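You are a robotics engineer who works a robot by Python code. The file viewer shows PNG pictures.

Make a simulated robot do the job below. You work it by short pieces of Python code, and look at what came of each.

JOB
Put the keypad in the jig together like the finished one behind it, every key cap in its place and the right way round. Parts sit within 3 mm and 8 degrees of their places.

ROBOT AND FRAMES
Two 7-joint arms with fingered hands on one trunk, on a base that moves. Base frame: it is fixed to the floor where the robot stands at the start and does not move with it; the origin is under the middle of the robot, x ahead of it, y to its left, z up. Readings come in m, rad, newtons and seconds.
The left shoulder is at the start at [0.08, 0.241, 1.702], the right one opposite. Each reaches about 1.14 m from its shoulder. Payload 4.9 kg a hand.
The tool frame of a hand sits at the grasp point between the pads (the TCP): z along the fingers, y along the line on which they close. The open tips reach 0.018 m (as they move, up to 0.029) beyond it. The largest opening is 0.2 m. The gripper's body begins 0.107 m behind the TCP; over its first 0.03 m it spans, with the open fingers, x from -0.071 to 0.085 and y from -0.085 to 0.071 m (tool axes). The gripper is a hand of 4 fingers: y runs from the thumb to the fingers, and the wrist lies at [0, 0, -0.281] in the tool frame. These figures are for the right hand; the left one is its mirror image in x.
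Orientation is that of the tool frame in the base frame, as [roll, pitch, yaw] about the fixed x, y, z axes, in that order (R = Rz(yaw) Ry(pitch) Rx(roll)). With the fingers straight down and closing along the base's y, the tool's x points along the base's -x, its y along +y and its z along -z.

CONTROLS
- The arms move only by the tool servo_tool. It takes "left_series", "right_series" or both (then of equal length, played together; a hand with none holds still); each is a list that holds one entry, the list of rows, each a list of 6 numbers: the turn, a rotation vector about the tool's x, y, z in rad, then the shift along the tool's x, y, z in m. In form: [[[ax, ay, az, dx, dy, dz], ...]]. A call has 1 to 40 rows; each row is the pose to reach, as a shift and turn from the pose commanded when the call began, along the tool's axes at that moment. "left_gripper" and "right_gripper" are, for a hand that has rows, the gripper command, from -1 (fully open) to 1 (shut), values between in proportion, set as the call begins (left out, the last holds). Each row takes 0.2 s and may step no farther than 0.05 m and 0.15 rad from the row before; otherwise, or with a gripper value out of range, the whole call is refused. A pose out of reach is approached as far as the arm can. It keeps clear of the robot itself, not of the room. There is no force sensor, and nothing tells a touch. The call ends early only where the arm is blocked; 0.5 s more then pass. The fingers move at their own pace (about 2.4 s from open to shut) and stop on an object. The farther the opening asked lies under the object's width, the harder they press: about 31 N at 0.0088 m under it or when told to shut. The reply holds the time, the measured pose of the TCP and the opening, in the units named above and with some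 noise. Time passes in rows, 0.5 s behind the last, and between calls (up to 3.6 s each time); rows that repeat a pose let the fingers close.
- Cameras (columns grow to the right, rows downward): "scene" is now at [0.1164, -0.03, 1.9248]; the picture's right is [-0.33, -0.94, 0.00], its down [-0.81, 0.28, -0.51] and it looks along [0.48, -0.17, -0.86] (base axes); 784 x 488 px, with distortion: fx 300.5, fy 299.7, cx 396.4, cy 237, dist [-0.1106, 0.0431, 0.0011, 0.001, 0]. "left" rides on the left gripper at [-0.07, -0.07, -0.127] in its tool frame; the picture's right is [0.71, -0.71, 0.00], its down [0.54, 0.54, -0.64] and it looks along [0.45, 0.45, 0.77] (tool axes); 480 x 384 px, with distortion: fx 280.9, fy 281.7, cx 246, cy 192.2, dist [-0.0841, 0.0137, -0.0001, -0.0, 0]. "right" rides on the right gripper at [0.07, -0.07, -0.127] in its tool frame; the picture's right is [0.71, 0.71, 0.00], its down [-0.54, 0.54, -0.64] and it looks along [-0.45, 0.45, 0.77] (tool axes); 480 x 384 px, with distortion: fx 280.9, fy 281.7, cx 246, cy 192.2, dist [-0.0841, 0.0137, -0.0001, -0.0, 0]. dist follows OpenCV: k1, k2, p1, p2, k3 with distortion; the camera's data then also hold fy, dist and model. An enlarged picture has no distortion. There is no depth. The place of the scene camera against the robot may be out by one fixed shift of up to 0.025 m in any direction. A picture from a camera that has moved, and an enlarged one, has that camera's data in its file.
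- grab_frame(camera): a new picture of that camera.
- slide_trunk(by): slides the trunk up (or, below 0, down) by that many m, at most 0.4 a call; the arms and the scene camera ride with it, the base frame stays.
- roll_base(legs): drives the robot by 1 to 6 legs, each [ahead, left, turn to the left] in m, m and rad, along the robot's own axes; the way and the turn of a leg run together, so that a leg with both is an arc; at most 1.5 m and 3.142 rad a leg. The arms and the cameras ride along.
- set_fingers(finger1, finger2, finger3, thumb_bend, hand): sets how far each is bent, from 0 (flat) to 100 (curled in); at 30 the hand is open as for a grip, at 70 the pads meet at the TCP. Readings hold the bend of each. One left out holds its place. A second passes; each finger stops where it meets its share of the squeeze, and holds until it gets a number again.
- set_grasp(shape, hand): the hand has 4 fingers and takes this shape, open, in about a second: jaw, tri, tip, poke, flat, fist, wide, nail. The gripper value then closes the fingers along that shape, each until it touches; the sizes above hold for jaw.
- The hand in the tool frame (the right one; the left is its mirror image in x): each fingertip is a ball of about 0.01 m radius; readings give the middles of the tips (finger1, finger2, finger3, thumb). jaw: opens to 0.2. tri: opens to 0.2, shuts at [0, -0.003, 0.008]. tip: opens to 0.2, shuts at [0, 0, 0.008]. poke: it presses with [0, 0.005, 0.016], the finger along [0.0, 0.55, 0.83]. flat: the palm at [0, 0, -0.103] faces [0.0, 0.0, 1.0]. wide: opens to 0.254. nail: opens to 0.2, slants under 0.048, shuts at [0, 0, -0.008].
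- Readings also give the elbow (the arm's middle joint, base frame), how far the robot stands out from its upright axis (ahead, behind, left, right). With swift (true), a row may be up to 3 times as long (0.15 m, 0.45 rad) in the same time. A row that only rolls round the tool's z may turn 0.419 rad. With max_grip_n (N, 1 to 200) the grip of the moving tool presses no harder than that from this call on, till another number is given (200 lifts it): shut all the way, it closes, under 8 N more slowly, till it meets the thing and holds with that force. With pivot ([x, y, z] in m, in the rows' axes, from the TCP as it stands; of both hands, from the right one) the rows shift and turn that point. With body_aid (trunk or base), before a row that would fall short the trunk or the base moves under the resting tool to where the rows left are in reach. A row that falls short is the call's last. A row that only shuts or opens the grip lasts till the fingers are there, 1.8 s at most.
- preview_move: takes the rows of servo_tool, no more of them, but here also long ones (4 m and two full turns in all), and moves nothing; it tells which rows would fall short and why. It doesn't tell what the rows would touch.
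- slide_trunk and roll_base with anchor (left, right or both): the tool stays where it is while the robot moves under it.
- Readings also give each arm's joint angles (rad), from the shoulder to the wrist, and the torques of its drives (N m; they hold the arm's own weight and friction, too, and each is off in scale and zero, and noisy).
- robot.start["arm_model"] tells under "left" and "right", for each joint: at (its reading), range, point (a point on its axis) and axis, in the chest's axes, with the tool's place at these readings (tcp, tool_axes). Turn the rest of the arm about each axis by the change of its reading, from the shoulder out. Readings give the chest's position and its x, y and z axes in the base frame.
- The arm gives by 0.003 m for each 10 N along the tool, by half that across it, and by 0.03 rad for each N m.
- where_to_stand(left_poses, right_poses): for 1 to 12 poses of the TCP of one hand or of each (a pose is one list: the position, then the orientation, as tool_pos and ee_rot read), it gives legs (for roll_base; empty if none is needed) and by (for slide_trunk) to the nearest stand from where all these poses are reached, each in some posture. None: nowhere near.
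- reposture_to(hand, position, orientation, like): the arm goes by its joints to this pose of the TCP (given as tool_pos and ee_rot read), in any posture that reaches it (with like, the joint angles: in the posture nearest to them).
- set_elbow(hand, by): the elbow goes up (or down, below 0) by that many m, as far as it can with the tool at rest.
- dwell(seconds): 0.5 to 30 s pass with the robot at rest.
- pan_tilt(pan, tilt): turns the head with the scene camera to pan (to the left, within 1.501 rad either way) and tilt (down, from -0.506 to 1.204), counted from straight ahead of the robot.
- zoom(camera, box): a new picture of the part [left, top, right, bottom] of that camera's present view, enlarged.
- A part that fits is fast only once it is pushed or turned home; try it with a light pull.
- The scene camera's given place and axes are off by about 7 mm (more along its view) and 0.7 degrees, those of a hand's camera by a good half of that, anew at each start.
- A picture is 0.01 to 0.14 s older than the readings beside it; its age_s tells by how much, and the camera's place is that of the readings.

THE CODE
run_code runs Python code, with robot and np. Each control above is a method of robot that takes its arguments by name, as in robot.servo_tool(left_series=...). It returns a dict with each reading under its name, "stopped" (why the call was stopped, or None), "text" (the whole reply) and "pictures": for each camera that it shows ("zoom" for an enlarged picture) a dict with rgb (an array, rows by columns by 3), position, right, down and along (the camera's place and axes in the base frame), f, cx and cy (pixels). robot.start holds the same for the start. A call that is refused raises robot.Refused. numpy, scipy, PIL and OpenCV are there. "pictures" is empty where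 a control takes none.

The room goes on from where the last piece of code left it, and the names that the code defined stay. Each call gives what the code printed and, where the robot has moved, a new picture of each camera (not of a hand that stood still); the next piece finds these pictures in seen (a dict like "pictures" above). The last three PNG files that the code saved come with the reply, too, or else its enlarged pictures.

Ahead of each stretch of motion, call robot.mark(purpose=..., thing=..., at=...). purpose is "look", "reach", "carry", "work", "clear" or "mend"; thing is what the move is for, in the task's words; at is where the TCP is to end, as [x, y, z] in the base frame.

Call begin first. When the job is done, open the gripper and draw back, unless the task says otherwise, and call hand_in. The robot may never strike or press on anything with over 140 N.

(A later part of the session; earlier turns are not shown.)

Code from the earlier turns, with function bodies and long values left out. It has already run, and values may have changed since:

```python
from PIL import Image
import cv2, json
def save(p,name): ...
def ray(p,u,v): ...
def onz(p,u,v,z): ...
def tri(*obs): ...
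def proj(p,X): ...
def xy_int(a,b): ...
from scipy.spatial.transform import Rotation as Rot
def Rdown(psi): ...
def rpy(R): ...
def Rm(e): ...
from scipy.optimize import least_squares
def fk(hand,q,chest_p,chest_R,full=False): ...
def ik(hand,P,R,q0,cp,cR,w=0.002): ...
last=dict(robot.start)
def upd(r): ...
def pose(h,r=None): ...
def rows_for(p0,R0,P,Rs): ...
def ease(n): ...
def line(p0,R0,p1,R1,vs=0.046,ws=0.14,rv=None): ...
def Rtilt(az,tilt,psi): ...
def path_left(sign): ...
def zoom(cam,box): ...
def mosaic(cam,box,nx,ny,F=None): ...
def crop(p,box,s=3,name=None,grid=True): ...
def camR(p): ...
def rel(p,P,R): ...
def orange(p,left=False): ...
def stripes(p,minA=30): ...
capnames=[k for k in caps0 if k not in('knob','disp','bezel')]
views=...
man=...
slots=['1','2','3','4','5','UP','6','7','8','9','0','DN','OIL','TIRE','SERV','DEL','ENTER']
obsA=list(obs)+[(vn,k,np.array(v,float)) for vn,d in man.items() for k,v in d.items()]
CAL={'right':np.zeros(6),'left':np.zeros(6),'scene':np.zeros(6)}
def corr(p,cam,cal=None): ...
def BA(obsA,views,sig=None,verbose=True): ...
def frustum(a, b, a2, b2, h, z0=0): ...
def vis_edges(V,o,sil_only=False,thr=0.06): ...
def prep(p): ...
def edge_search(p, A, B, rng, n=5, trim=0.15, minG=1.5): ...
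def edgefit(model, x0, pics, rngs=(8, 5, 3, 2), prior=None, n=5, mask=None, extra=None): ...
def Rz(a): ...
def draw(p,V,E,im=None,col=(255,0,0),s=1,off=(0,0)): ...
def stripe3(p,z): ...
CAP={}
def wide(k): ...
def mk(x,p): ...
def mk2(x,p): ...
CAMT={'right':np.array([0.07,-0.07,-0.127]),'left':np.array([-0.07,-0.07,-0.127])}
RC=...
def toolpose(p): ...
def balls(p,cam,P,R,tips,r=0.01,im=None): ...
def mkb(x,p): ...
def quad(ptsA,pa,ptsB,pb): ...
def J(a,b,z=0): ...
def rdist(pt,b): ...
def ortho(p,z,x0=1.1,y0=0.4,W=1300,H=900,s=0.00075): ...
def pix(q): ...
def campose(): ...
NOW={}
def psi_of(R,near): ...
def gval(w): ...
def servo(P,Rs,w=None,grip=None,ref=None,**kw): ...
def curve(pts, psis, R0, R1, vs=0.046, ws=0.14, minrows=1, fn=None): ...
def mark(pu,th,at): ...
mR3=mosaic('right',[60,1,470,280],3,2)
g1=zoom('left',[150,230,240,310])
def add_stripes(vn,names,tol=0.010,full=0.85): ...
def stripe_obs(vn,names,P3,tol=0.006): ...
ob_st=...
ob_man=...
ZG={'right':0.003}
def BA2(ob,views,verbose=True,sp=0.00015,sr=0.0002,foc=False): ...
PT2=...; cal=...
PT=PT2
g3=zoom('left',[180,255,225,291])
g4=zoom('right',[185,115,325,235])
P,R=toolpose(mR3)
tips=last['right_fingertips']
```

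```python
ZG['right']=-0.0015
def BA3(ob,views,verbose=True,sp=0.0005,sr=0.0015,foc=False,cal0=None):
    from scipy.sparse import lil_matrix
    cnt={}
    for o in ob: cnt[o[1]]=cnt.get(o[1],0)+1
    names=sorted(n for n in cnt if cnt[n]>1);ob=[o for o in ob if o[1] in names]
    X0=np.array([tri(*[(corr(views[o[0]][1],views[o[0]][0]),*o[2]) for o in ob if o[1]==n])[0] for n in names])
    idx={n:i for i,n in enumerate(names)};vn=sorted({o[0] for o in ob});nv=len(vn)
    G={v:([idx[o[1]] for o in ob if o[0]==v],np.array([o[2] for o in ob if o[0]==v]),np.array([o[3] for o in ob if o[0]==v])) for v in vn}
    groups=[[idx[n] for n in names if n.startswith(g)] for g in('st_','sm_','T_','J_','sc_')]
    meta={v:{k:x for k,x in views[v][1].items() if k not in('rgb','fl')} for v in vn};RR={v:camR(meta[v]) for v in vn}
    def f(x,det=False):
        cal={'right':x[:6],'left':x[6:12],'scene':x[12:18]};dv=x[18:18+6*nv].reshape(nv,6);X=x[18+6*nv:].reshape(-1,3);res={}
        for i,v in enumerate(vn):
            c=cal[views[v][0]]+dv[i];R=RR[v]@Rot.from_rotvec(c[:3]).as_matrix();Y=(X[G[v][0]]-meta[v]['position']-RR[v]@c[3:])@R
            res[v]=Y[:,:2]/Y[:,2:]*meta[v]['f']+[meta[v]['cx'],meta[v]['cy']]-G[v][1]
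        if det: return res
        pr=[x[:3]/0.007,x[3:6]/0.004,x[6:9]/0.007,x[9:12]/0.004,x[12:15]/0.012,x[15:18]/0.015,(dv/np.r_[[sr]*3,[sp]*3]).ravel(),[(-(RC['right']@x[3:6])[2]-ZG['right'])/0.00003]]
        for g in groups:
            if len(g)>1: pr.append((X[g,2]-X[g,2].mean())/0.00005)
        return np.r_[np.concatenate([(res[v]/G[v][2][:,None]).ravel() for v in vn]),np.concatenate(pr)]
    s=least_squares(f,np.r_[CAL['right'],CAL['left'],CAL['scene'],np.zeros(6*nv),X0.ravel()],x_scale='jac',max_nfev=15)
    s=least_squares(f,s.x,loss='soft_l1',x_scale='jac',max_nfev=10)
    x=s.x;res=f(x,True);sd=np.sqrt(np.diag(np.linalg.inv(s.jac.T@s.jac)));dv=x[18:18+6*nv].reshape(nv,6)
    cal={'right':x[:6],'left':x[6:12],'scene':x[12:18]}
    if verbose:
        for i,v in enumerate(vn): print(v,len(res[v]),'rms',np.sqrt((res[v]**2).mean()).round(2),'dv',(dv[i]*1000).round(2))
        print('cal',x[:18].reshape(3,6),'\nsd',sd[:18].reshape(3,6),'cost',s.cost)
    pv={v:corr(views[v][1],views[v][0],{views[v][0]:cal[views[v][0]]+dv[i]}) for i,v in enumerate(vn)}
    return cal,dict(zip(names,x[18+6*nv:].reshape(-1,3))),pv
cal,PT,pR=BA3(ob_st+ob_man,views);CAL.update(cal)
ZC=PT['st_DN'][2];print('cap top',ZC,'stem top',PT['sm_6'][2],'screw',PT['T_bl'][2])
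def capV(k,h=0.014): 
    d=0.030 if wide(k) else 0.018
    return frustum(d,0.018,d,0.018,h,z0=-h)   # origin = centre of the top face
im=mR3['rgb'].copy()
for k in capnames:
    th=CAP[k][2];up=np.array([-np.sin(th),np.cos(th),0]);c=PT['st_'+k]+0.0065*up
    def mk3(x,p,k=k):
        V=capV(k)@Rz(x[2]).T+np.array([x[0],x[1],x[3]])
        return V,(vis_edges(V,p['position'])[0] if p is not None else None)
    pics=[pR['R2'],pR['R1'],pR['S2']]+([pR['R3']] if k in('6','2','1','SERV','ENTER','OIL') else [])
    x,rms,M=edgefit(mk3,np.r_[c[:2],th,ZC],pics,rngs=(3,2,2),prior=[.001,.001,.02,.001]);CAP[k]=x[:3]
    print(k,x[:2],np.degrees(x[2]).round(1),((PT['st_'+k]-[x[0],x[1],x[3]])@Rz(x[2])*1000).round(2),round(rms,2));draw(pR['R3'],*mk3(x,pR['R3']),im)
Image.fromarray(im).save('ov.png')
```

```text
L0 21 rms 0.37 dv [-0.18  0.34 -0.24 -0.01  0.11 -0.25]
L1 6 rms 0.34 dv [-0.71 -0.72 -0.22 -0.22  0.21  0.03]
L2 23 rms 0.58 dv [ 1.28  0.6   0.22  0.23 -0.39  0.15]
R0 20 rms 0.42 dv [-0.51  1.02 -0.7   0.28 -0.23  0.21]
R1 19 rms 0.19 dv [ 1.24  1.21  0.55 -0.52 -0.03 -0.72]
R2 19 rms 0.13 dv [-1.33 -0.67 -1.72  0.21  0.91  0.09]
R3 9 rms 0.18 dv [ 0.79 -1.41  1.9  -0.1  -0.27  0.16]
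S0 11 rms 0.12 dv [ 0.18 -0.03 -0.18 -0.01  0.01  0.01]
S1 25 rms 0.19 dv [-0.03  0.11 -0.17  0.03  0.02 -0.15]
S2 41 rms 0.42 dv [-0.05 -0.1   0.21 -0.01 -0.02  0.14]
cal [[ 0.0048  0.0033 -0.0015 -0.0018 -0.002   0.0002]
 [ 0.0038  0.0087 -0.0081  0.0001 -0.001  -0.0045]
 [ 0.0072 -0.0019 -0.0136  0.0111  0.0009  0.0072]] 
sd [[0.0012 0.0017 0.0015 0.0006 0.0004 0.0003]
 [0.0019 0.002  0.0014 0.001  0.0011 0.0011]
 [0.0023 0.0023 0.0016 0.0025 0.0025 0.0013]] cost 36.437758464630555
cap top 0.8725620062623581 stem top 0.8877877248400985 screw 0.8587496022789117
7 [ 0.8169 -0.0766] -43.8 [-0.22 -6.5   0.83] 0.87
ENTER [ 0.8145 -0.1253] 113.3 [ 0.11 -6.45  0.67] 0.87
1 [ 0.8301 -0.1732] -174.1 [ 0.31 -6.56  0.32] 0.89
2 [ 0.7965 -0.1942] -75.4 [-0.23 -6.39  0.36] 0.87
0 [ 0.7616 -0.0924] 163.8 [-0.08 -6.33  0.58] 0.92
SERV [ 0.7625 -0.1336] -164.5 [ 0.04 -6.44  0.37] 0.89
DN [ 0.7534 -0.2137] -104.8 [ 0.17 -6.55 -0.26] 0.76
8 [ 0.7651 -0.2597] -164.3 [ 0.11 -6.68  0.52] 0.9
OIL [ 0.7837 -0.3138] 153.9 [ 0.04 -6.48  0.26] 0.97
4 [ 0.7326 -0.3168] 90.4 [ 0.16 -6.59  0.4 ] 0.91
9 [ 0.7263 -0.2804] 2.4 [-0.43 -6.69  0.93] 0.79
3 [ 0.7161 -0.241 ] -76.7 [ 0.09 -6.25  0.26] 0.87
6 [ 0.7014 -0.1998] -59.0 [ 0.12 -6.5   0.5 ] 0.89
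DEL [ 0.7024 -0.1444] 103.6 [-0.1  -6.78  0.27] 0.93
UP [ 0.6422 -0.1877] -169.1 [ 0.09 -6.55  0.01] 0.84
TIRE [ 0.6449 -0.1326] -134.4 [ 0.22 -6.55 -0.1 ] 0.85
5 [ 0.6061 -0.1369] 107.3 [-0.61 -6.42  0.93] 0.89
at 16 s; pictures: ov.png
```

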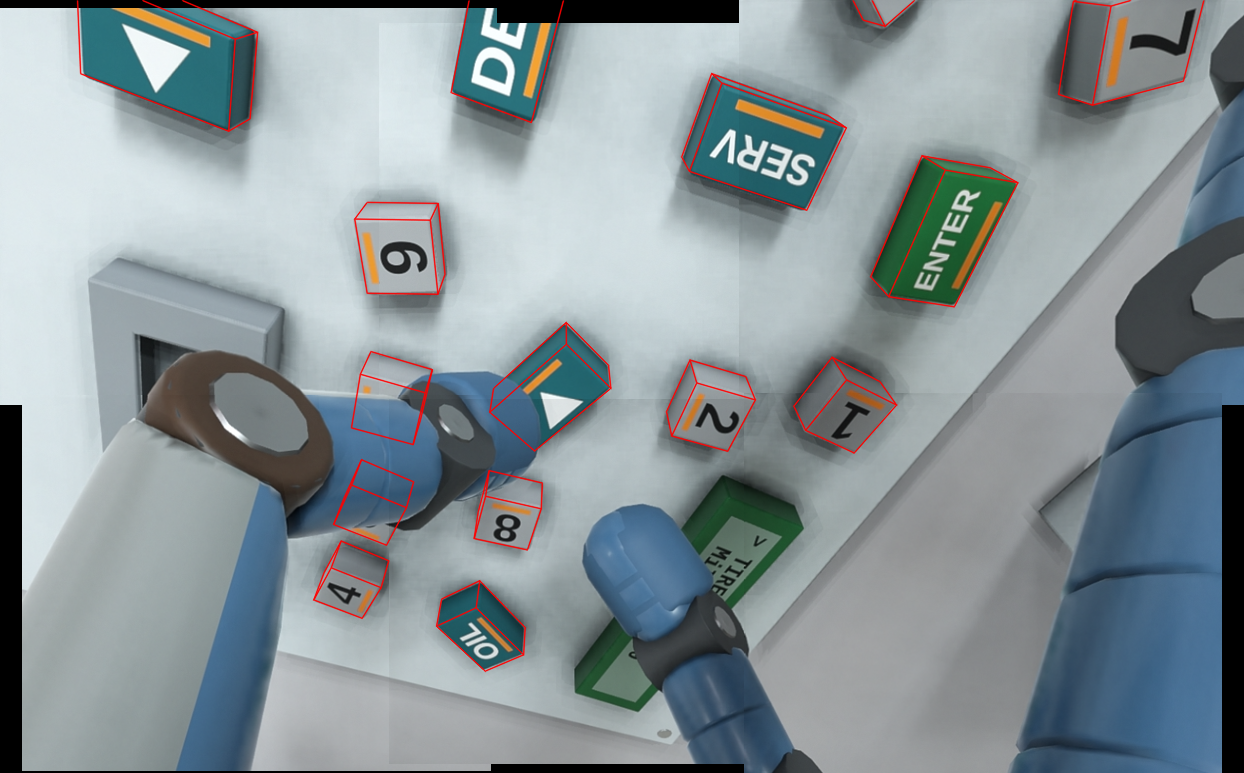

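```python
for k in capnames:
    ths=[]
    for vn in('R0','R1','R2','R3','S2'):
        for c,th,L,W in stripe3(pR[vn],ZC):
            if np.linalg.norm(c-PT['st_'+k])<0.001: ths.append(CAP[k][2]+((th-CAP[k][2]+np.pi/2)%np.pi-np.pi/2))
    th=0.5*np.median(ths)+0.5*CAP[k][2];print(k,np.degrees(ths).round(1),np.degrees(CAP[k][2]).round(1))
    CAP[k]=np.r_[(PT['st_'+k]+0.0065*np.array([-np.sin(th),np.cos(th),0]))[:2],th]
def mount():
    c=CAL['right'];return CAMT['right']+RC['right']@c[3:],RC['right']@Rot.from_rotvec(c[:3]).as_matrix()
def tool_from(pc):
    t,Rc=mount();R=camR(pc)@Rc.T;return pc['position']-R@t,R
print('vision pose',tool_from(pR['R3'])[0],'cmd',NOW['cmd'][0],'read',last['right_tool_pos'],NOW['P'])
off=tool_from(pR['R3'])[0]-NOW['cmd'][0]
NOW['cmd']=(NOW['cmd'][0]+off*0.7,NOW['cmd'][1])
k='DN';psi=CAP[k][2]+np.pi/2;R1=Rdown(psi)
tgt=np.array([CAP[k][0],CAP[k][1],ZC-0.002])-R1@np.array([0,-0.002,0.007])
c0=NOW['cmd'][0]
P,Rs=curve([c0,np.r_[tgt[:2],0.905],np.r_[tgt[:2],0.895],tgt],(NOW['psi'],psi),NOW['cmd'][1],R1,vs=0.016)
mark('reach','down arrow key cap',tgt)
r=servo(P,Rs,ref=NOW['cmd'])
print(r['right_tool_pos'],tgt)
g1=zoom('left',[172,240,232,288]);g4=zoom('right',[165,105,335,241])
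Image.fromarray(cv2.resize(balls(g1,'left',NOW['P'],NOW['R'],last['right_fingertips'])[::-1,::-1],None,fx=2,fy=2,interpolation=cv2.INTER_CUBIC)).save('ov2.png')
Image.fromarray(cv2.resize(balls(g4,'right',NOW['P'],NOW['R'],last['right_fingertips']),None,fx=2,fy=2,interpolation=cv2.INTER_CUBIC)).save('ov.png')
```

```text
7 [-43.6 -43.2 -43.3 -42.8 -42.4] -43.8
ENTER [112.8 112.6 112.6 112.9 112.9] 113.3
1 [-171.6 -171.9 -171.8 -172.3 -172.6] -174.1
2 [-76.5 -76.4 -76.6 -76.  -76.2] -75.4
0 [163.6 164.4 162.6 163.2] 163.8
SERV [-164.1 -164.1 -164.2 -164.3 -164.2] -164.5
DN [-104.5 -104.3 -104.2 -104.4] -104.8
8 [-162.6 -162.6 -162.6 -162.8 -161.6] -164.3
OIL [152.7 152.6 152.7 152.8 152.2] 153.9
4 [92.8 92.8 92.9 92.9 93.1] 90.4
9 [2.4 1.7 2.1 1.6] 2.4
3 [-74.3 -74.4 -74.4 -74.2] -76.7
6 [-57.  -57.2 -57.2 -57.  -56.4] -59.0
DEL [104.3 103.5 103.7 104. ] 103.6
UP [-168.7 -169.  -168.7 -168.9] -169.1
TIRE [-134.  -134.  -133.9 -135.2] -134.4
5 [104.5 104.6 104.4 105. ] 107.3
vision pose [ 0.7591 -0.211   0.9263] cmd [ 0.7587 -0.2119  0.925 ] read [0.7582, -0.212, 0.9265] [ 0.7595 -0.211   0.9267]
t=18.0 stop=None P=[ 0.7549 -0.2157  0.878 ] err_mm=[-0.44 -1.39  0.46] err_deg=[ 0.1  -0.32  0.25] w=0.0301 tips=[-0.6 23.8  8.4],[ -0.2 -24.8   8.8] q7=0.18
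[0.7548, -0.2151, 0.8782] [ 0.7553 -0.2143  0.8776]
at 18 s; pictures: scene, right, ov2.png, ov.png
```

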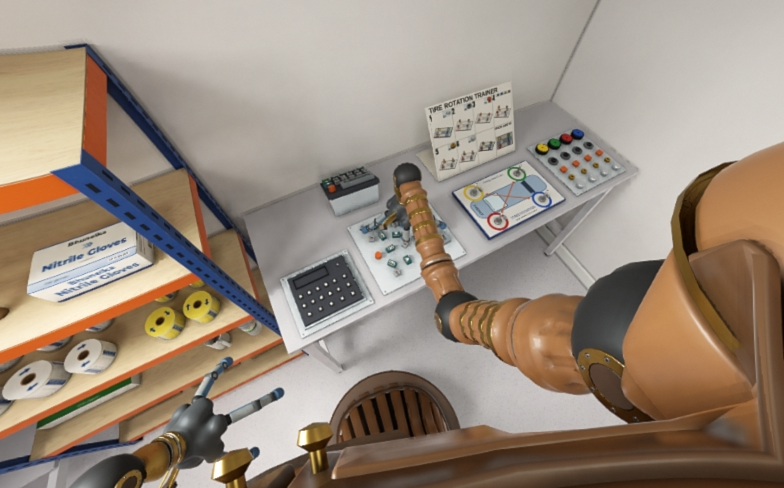

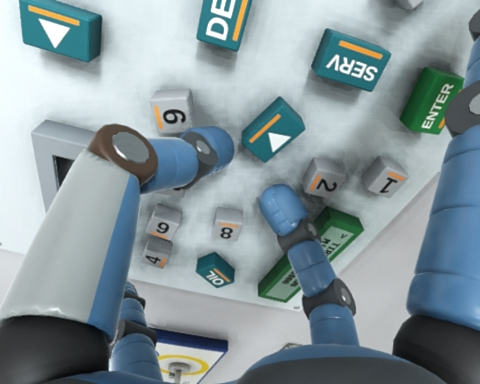

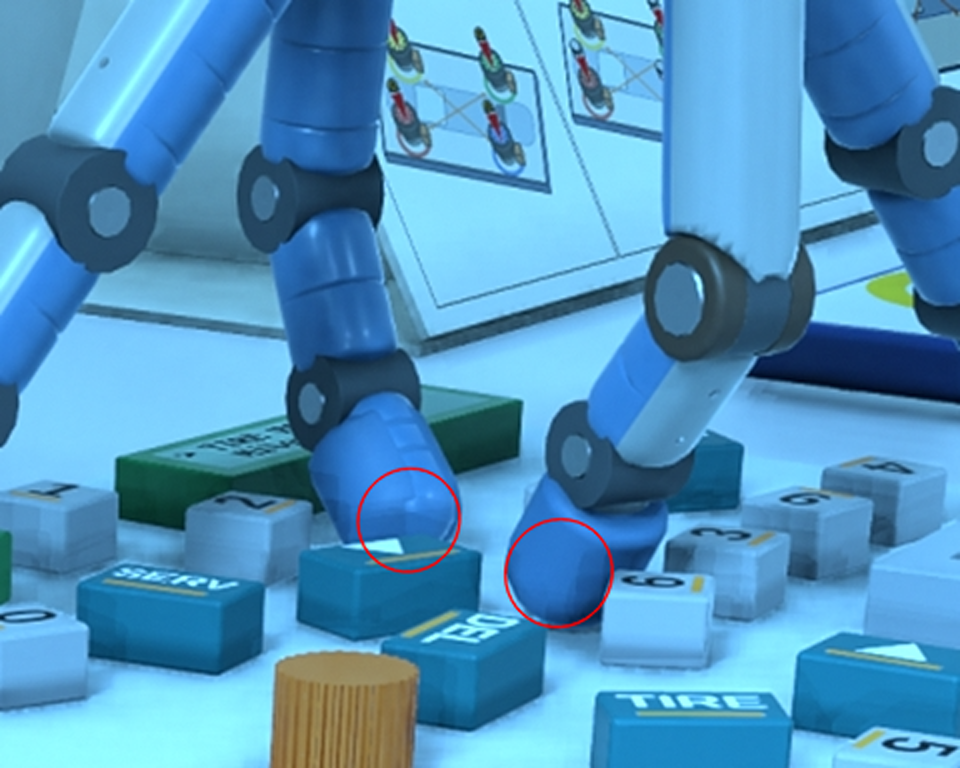

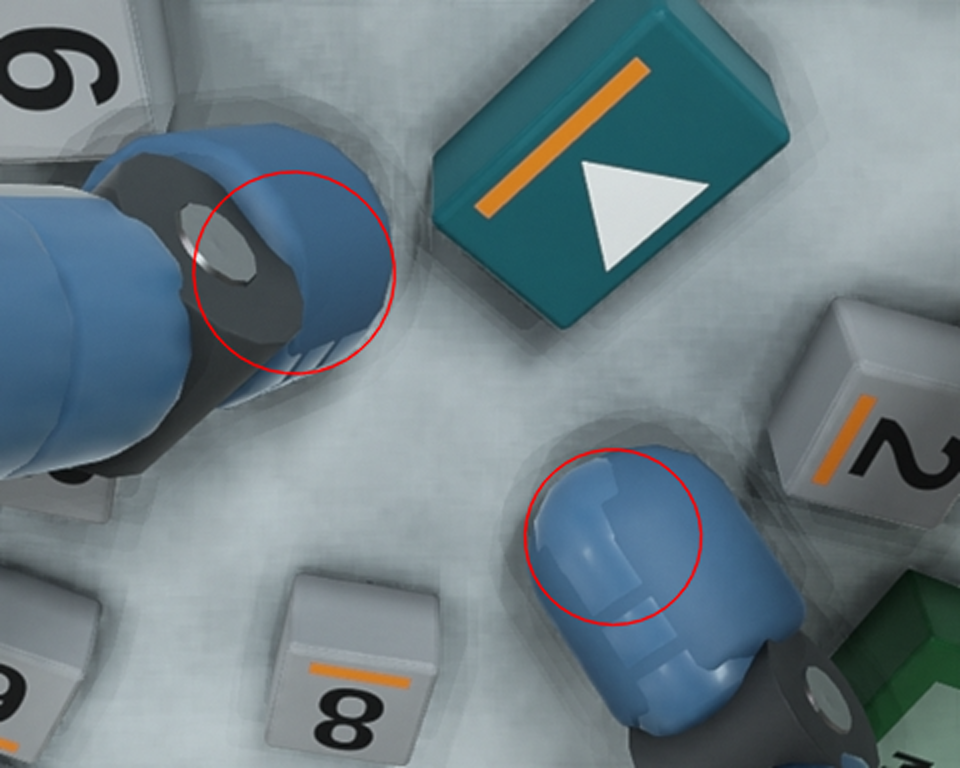

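```python
mR4=mosaic('right',[10,1,470,300],3,2);views['R4']=('right',mR4)
p=corr(mR4,'right');im=mR4['rgb'].copy()
for k in capnames:
    V=capV(k)@Rz(CAP[k][2]).T+np.r_[CAP[k][:2],ZC];draw(p,V,vis_edges(V,p['position'])[0],im)
Image.fromarray(im).save('ov.png')
for c,th,L,W in stripe3(p,ZC):
    k=min(capnames,key=lambda k:np.linalg.norm(PT['st_'+k]-c));print(k,c,((c-PT['st_'+k])*1000).round(1),np.degrees(th).round(1),round(L*1000,1))
print(last['text'])
print(np.array(P)[:,:])
```

```text
UP [ 0.6404 -0.1824  0.8726] [-0.5 -1.1  0. ] -168.7 20.4
DEL [ 0.7088 -0.1462  0.8726] [-0.2 -3.3 -0. ] 103.9 16.1
SERV [ 0.7599 -0.1284  0.8726] [-0.8 -1.   0. ] -164.1 20.6
6 [ 0.6953 -0.2042  0.8726] [-0.6 -1.   0. ] 123.2 12.2
DN [ 0.7445 -0.1826  0.8726] [-2.6 29.5  0. ] 77.1 20.5
ENTER [ 0.8227 -0.1307  0.8726] [ 2.3 -8.   0. ] 118.8 5.2
1 [ 0.8286 -0.1675  0.8726] [-0.5 -0.8  0. ] -172.4 12.3
2 [ 0.7896 -0.1965  0.8726] [-0.6 -0.9 -0. ] 104.0 12.3
8 [ 0.7626 -0.2541  0.8726] [-0.6 -0.7  0. ] -162.8 12.2
9 [ 0.7256 -0.2877  0.8726] [-0.5 -0.6  0. ] -178.3 12.2
4 [ 0.7388 -0.317   0.8726] [-0.4 -0.4  0. ] 93.2 12.1
OIL [ 0.7861 -0.3086  0.8726] [-0.4 -0.7  0. ] 152.6 20.4
time: 18.0
left_tool_pos: [0.3327, 0.362, 0.9842]
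left_ee_rot: [2.823, -0.306, 0.073]
left_gripper_width: 0.2
left_shape: jaw
left_bend: [30.0, 30.0, 30.0, 30.0]
left_fingertips: [[-0.1097, -0.0003, 0.0078], [-0.0003, 0.1098, 0.0081], [0.1104, 0.0002, 0.0071], [-0.0003, -0.1095, 0.0075]]
left_joint angles: [-0.583, -1.164, 0.518, 2.416, 0.747, -0.963, -1.419]
left_joint torques: [0.55, -17.07, 3.12, 16.57, 0.34, 0.26, -0.04]
left_elbow: [-0.1392, 0.5161, 1.3715]
right_tool_pos: [0.7548, -0.2151, 0.8782]
right_ee_rot: [3.137, -0.001, 1.321]
right_gripper_width: 0.0301
right_shape: tip
right_bend: [0.0, 64.0, 0.0, 64.0]
right_fingertips: [[0.1405, -0.0001, -0.0083], [-0.0006, 0.0238, 0.0084], [-0.1394, 0.0, -0.008], [-0.0002, -0.0248, 0.0088]]
right_joint angles: [-0.113, 0.271, 0.187, 1.403, -0.047, -1.663, 0.18]
right_joint torques: [0.64, 23.52, -0.07, 12.68, 0.1, -0.1, 0.03]
right_elbow: [0.339, -0.19, 1.1602]
right joints allow a turn about the tool's z of: [2.967, -3.316]
trunk travel left (down, up): [-0.599, 0.241]
robot x, y, heading: [0.0986, 0.0407, 0.003]
stands out: [0.734, 0.323, 0.561, 0.408]
chest position: [0.1009, 0.0414, 1.5819]
chest axes: [[1.0, 0.0018, -0.0016], [-0.0018, 1.0, -0.001], [0.0016, 0.001, 1.0]]
head pan, tilt: [-0.337, 1.033]
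[[ 0.7583 -0.2118  0.922 ]
 [ 0.7571 -0.2128  0.914 ]
 [ 0.7559 -0.2138  0.9019]
 [ 0.7554 -0.2142  0.8897]
 [ 0.7553 -0.2143  0.8816]
 [ 0.7553 -0.2143  0.8776]]
at 18 s; pictures: ov.png
```

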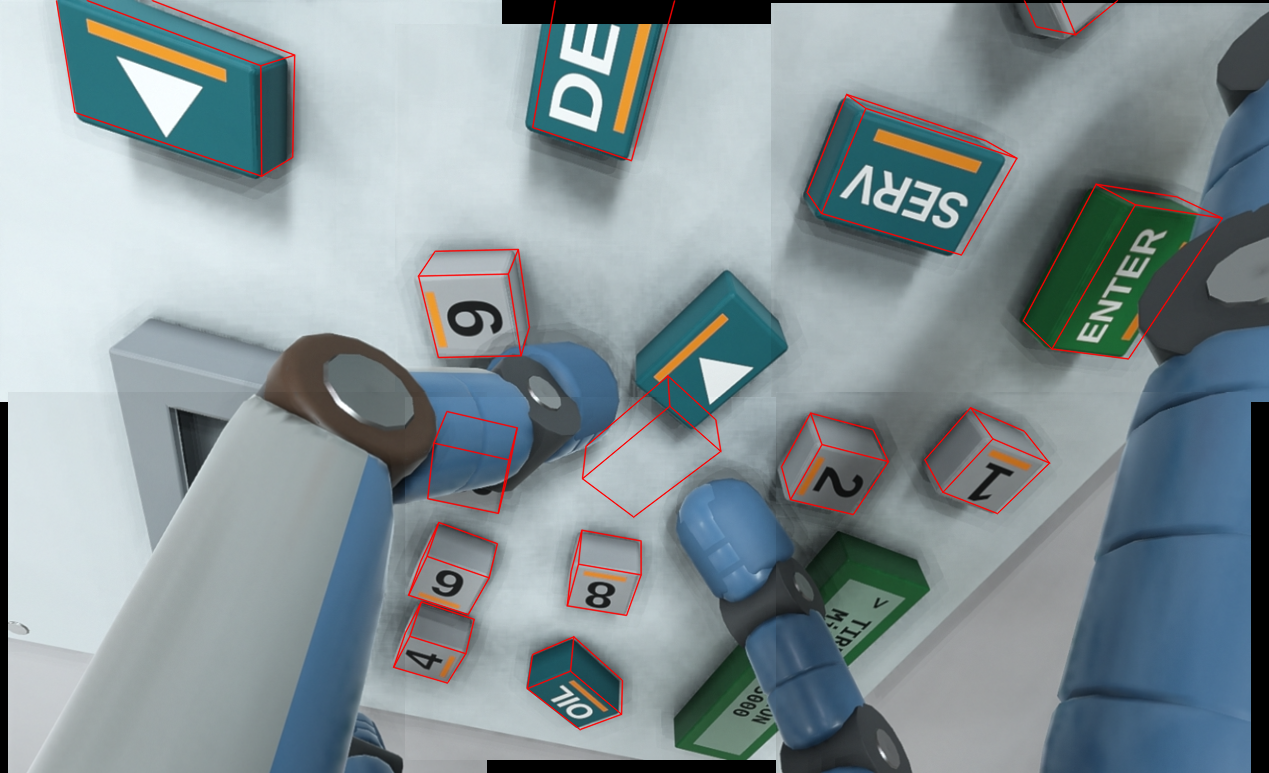

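```python
onT=set(capnames)
def stripe_obs2(p,names,tol=0.004):
    out=[]
    for c,th,L,W in stripe3(p,ZC):
        k=min(names,key=lambda k:np.linalg.norm(PT['st_'+k]-c));d=np.linalg.norm(PT['st_'+k]-c)
        if d<tol and L>0.955*(0.0207 if wide(k) else 0.0124) and W>0.0015: out.append((k,proj(p,c)[0]))
    return out
def pnp(p,X,uv,sig=0.4,sp=0.0006,sr=0.0016):
    R=camR(p);X=np.array(X);uv=np.array(uv)
    def mkp(d):
        q=dict(p);q['position']=p['position']+R@d[3:];q['right'],q['down'],q['along']=(R@Rot.from_rotvec(d[:3]).as_matrix()).T;return q
    def f(d): return np.r_[((proj(mkp(d),X)-uv)/np.reshape(sig,(-1,1))).ravel(),d[:3]/sr,d[3:]/sp]
    s=least_squares(f,np.zeros(6),loss='soft_l1',x_scale='jac');q=mkp(s.x)
    return q,s.x,np.sqrt(((proj(q,X)-uv)**2).mean())
o=stripe_obs2(corr(mR4,'right'),onT);print([k for k,_ in o])
ob_st+=[('R4','st_'+k,uv,0.5) for k,uv in o]
p4,d,rms=pnp(corr(mR4,'right'),[PT['st_'+k] for k,_ in o],[uv for _,uv in o]);print(d*1000,rms)
Pv,Rv=tool_from(p4);print('vision',Pv,'cmd',NOW['cmd'][0],np.degrees(Rot.from_matrix(Rv@NOW['cmd'][1].T).as_rotvec()))
c,th,L,W=min(stripe3(p4,ZC),key=lambda s:np.linalg.norm(s[0]-[0.745,-0.182,ZC]));th-=np.pi
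CAP['DN']=np.r_[(c+0.0065*np.array([-np.sin(th),np.cos(th),0]))[:2],th];print(CAP['DN'])
ST_DN_old=PT['st_DN'].copy();PT['st_DN']=c
k='DN';psi=CAP[k][2]+np.pi/2;R1=Rdown(psi)
tgt=np.array([CAP[k][0],CAP[k][1],ZC-0.002])-R1@np.array([0,-0.0005,0.0086])
c0=NOW['cmd'][0]
P,Rs=curve([c0,c0+[0,0,0.028],np.r_[tgt[:2],0.905],np.r_[tgt[:2],0.897],tgt],(NOW['psi'],psi),NOW['cmd'][1],R1,vs=0.010)
print(np.array(P))
```

```text
['UP', 'SERV', '6', '1', '2', '8', '9', '4', 'OIL']
[ 0.0619 -3.746   0.2382  1.6036 -0.3122 -0.4582] 0.1210794978150181
vision [ 0.7554 -0.2147  0.8782] cmd [ 0.7553 -0.2143  0.8776] [ 0.0259 -0.1786  0.0994]
[ 0.7515 -0.1831 -1.7984]
[[ 0.7553 -0.2142  0.8804]
 [ 0.7552 -0.213   0.8861]
 [ 0.7547 -0.2089  0.8935]
 [ 0.754  -0.202   0.8986]
 [ 0.7531 -0.1936  0.8999]
 [ 0.7523 -0.1862  0.8959]
 [ 0.752  -0.1835  0.8878]
 [ 0.752  -0.1833  0.882 ]
 [ 0.752  -0.1833  0.8792]]
at 18 s; pictures: none, as the robot has not moved
```

```python
mark('mend','down arrow key cap',tgt)
r=servo(P,Rs,ref=NOW['cmd'])
def look(name='ov.png',box=(165,105,335,241),s=2):
    g=zoom('right',box);Image.fromarray(cv2.resize(balls(g,'right',*toolpose(g),last['right_fingertips']),None,fx=s,fy=s,interpolation=cv2.INTER_CUBIC)).save(name);return g
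def lookL(X,name='ov2.png',half=24,s=2,ball=True):
    pl=robot.grab_frame(camera='left')['pictures']['left'];u,v=proj(corr(pl,'left'),X)[0]
    g=zoom('left',[u-half*1.25,v-half,u+half*1.25,v+half])
    im=balls(g,'left',NOW['P'],NOW['R'],last['right_fingertips']) if ball else g['rgb']
    if name: Image.fromarray(cv2.resize(im[::-1,::-1],None,fx=s,fy=s,interpolation=cv2.INTER_CUBIC)).save(name)
    return g
g4=look();g1=lookL(tgt)
```

```text
t=20.1 stop=None P=[ 0.7521 -0.1833  0.8801] err_mm=[ 0.14 -0.01  0.92] err_deg=[-0.25 -0.01  0.21] w=0.0301 tips=[-0.6 23.8  8.4],[ -0.2 -24.8   8.8] q7=0.22
at 20 s; pictures: scene, right, ov.png, ov2.png
```

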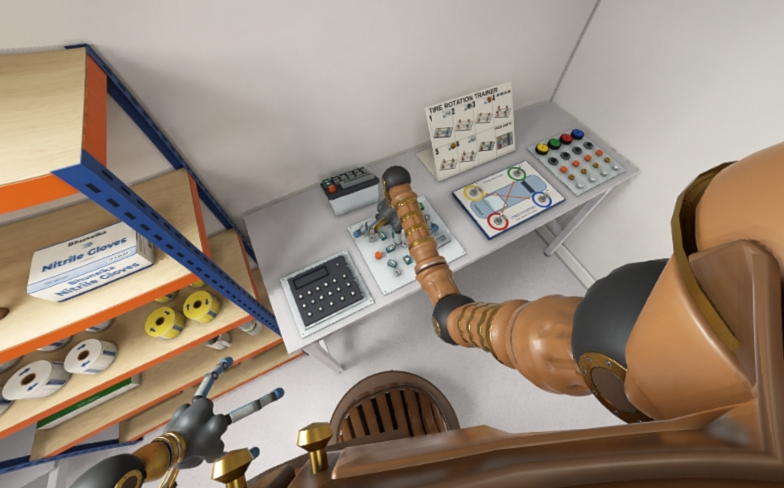

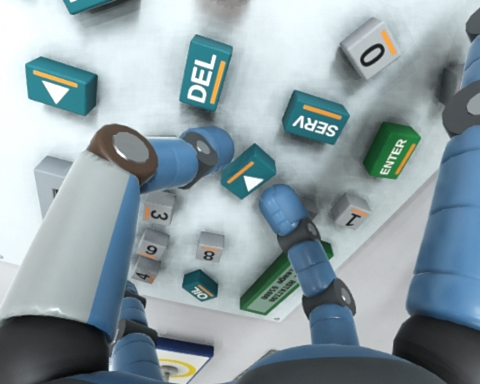

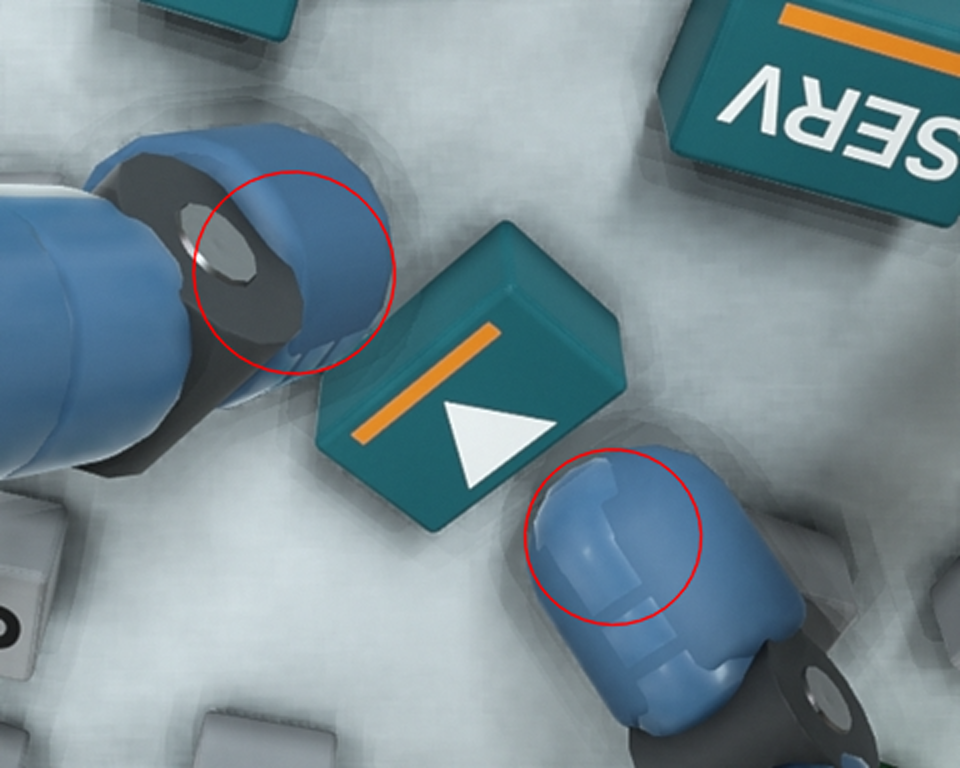

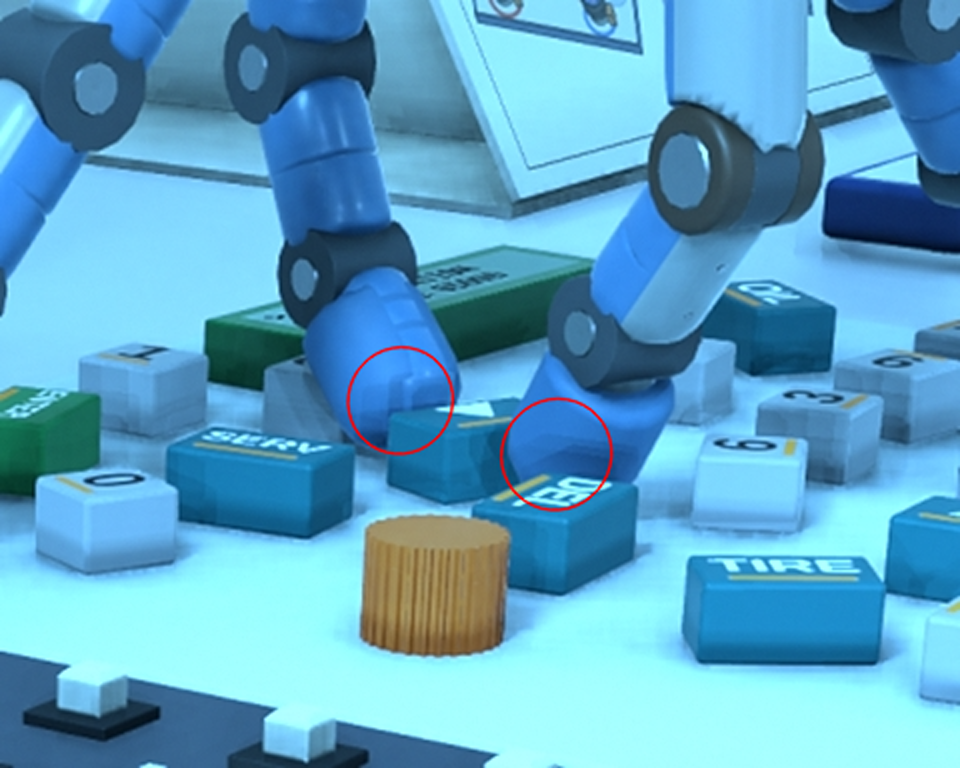

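```python
mark('reach','down arrow key cap',NOW['cmd'][0])
r=servo([NOW['cmd'][0]],[NOW['cmd'][1]],w=0.0,grip=12,ref=NOW['cmd'])
print(r['right_fingertips'],r['right_bend'])
g4=look();g1=lookL(tgt)
```

```text
t=21.6 stop=None P=[ 0.7522 -0.1832  0.8803] err_mm=[0.18 0.02 1.15] err_deg=[-0.24 -0.07  0.21] w=0.0163 tips=[-0.5 17.5  7.4],[ -0.4 -15.7   7. ] q7=0.22
[[0.1313, -0.0004, -0.0023], [-0.0005, 0.0175, 0.0074], [-0.1307, 0.001, -0.0023], [-0.0004, -0.0157, 0.007]] [15.0, 67.0, 15.0, 67.0]
at 22 s; pictures: scene, right, ov.png, ov2.png
```

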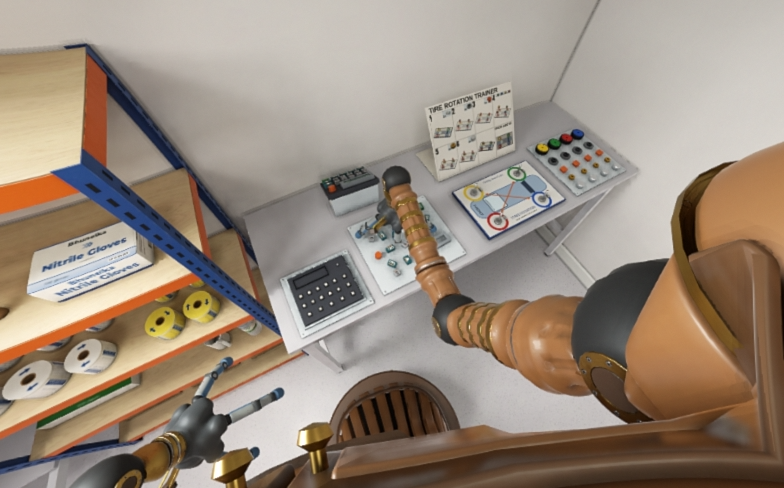

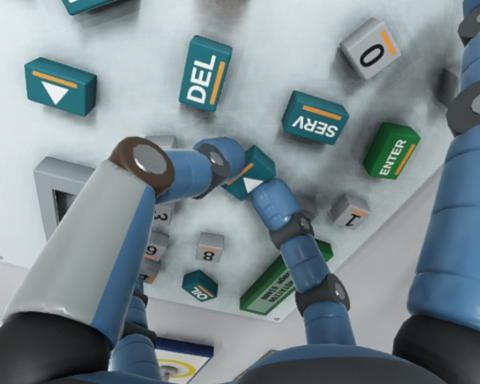

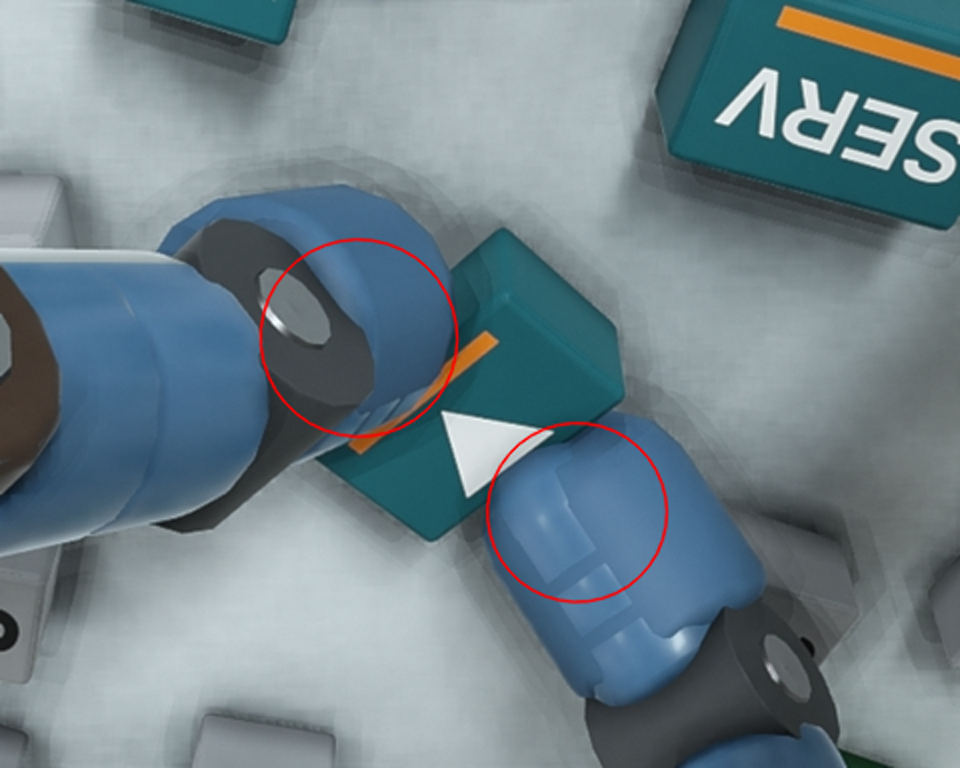

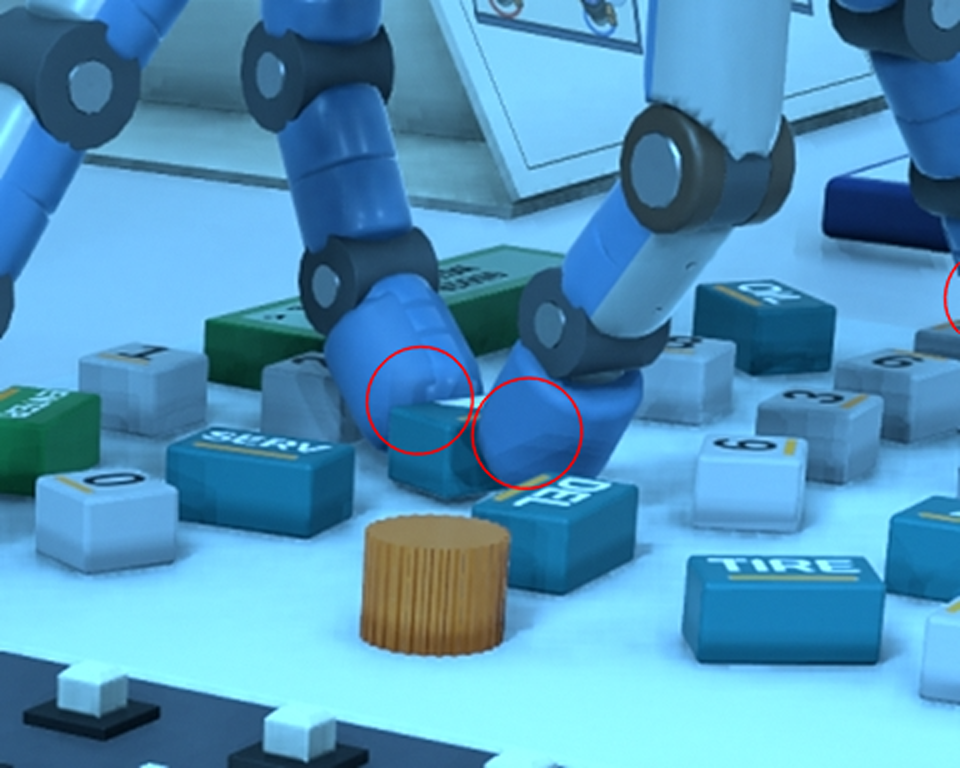

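```python
LOC={'1':(0,34),'2':(29.25,34),'3':(58.5,34),'4':(87.75,34),'5':(117,34),'UP':(152,34),'6':(0,0),'7':(29.25,0),'8':(58.5,0),'9':(87.75,0),'0':(117,0),'DN':(152,0),'OIL':(6,-34),'TIRE':(42.5,-34),'SERV':(79,-34),'DEL':(115.5,-34),'ENTER':(152,-34)}
def fitjig():
    A=np.array([LOC[n] for n in slots])/1000;B=np.array([PT['sm_'+n][:2] for n in slots])
    s=least_squares(lambda x:(A@Rz(x[2])[:2,:2].T*x[3]+x[:2]-B).ravel(),[0.58,0.18,-1.39,1]);print(s.x,np.degrees(s.x[2]),(s.fun.reshape(-1,2)@Rz(s.x[2])[:2,:2]*1000).round(1).tolist());return s.x
jx=fitjig();TH=jx[2];J0=np.r_[jx[:2],PT['sm_6'][2]];ZS=J0[2]
def stem(n): return J(LOC[n][0]/1000*jx[3],LOC[n][1]/1000*jx[3],ZS)
psiJ=TH+np.pi/2;R1=Rdown(psiJ)
capT=np.array([0,0.0005,0.0075])  # cap top centre in the tool frame (first guess)
tgt=stem('DN')+[0,0,0.005+0.014]-R1@capT
c0=NOW['cmd'][0]
P,Rs=curve([c0,c0+[0,0,0.055],np.r_[c0[:2]*0.8+tgt[:2]*0.2,0.955],np.r_[tgt[:2],0.96],np.r_[tgt[:2],0.95],tgt],(NOW['psi'],psiJ),NOW['cmd'][1],R1,vs=0.035,fn=lambda t:np.clip((t-0.15)/0.65,0,1))
print(np.array(P))
mark('carry','down arrow key cap',tgt)
r=servo(P,Rs,ref=NOW['cmd']);print(r['right_fingertips'])
g4=look();g1=lookL(tgt-[0,0,0.012])
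```

```text
[ 0.5821  0.1783 -1.401   1.0039] -80.27232725805715 [[0.3, 0.2], [-0.2, 0.1], [-0.3, -0.1], [-0.0, 0.0], [0.3, 0.4], [0.0, 0.2], [0.0, 0.1], [-0.1, -0.1], [-0.0, -0.0], [-0.1, -0.1], [-0.2, -0.2], [-0.0, 0.2], [0.8, 0.3], [-0.1, -0.6], [-0.1, -0.4], [-0.1, -0.1], [-0.1, -0.1]]
[[ 0.7514 -0.1824  0.8905]
 [ 0.7457 -0.1741  0.9105]
 [ 0.7296 -0.1506  0.9289]
 [ 0.7113 -0.1238  0.939 ]
 [ 0.6923 -0.0961  0.945 ]
 [ 0.6731 -0.0682  0.9486]
 [ 0.6539 -0.0401  0.95  ]
 [ 0.6347 -0.012   0.9488]
 [ 0.6159  0.0155  0.9418]
 [ 0.6077  0.0273  0.9256]
 [ 0.6074  0.0279  0.9143]]
t=24.2 stop=None P=[0.6077 0.0261 0.9147] err_mm=[ 0.38 -1.78  0.37] err_deg=[-0.28 -0.19  0.2 ] w=0.0163 tips=[-0.5 17.5  7.4],[ -0.4 -15.7   7. ] q7=0.319
[[0.1154, -0.0004, 0.0075], [-0.0005, 0.0175, 0.0074], [-0.121, -0.0002, 0.0034], [-0.0004, -0.0157, 0.007]]
at 24 s; pictures: scene, right, ov.png, ov2.png
```

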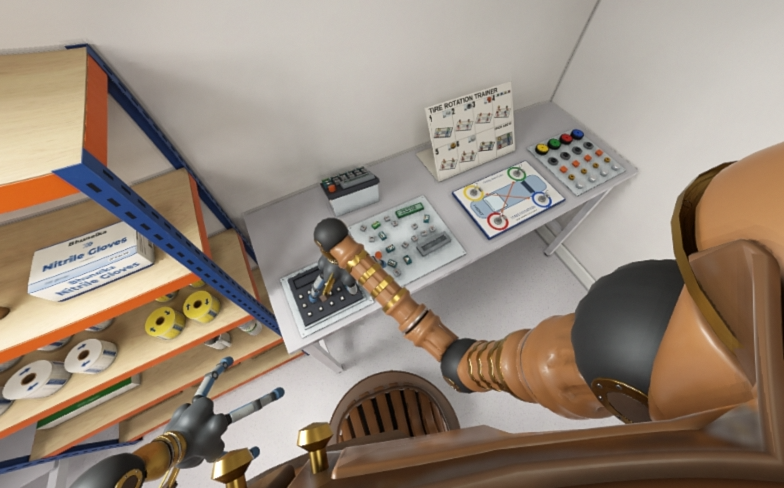

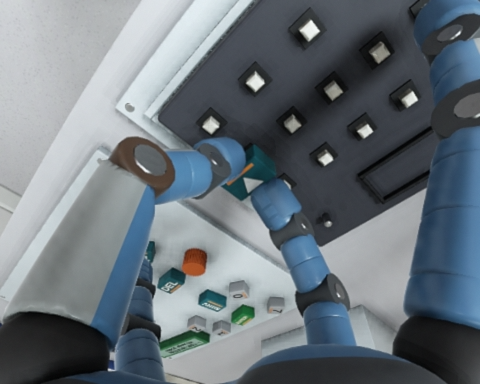

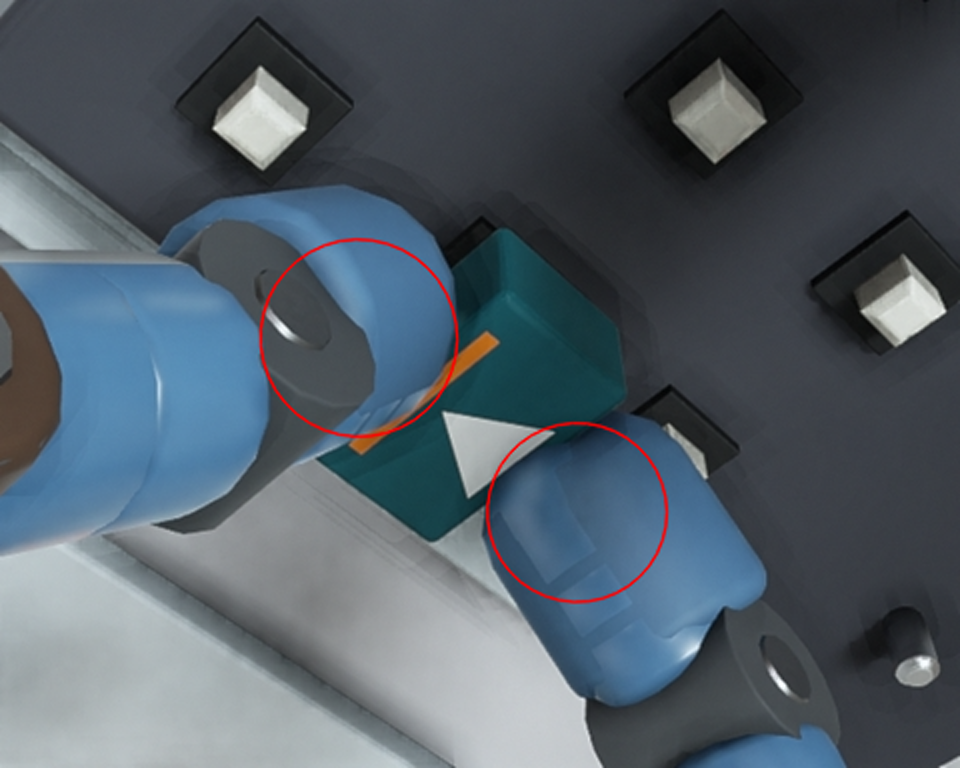

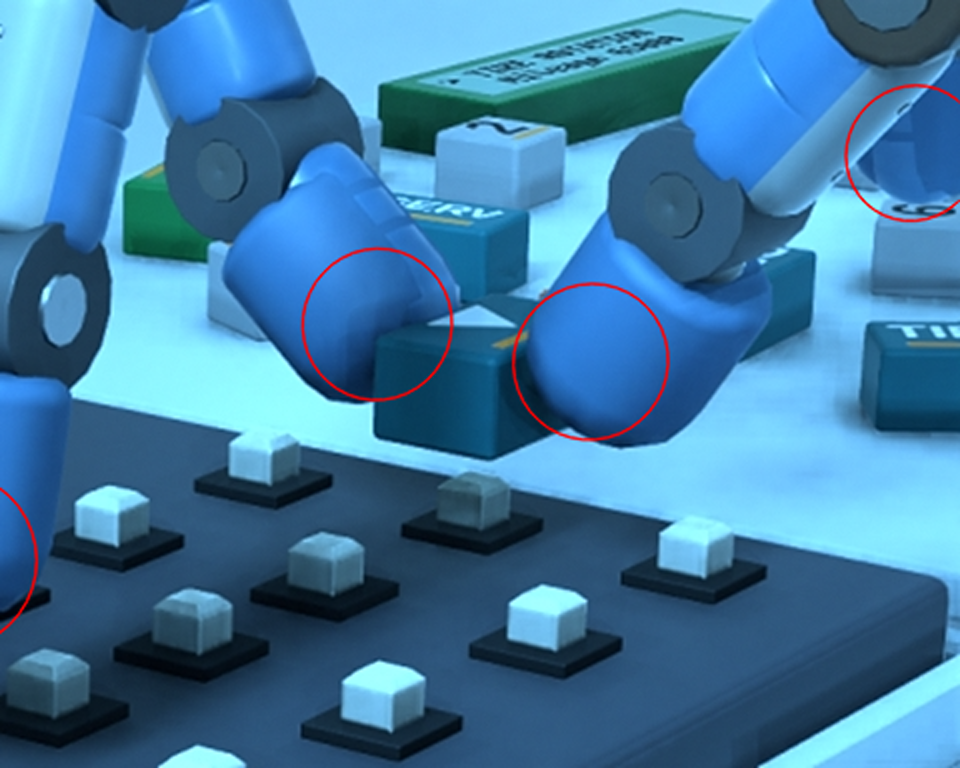

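```python
print(last['right_bend'],last['time'])
g=zoom('left',[150,170,340,300]);Image.fromarray(cv2.resize(balls(g,'left',NOW['P'],NOW['R'],last['right_fingertips'])[::-1,::-1],None,fx=2,fy=2,interpolation=cv2.INTER_CUBIC)).save('ov2.png')
mR5=mosaic('right',[110,1,440,250],3,3);views['R5']=('right',mR5);save(mR5,'ov.png')
g=zoom('scene',[345,185,470,295]);save(g,'ov3.png')
print(robot.preview_move(right_series=[[[0,0,0,0,0,0]]])['text'])
```

```text
[26.0, 67.0, 22.0, 67.0] 24.2
every row is in reach
right fingertips at the last pose, as now bent (base frame): [[0.586, 0.14, 0.908], [0.623, 0.03, 0.908], [0.627, -0.092, 0.911], [0.59, 0.024, 0.908]]
at 24 s; pictures: scene, ov2.png, ov.png, ov3.png
```

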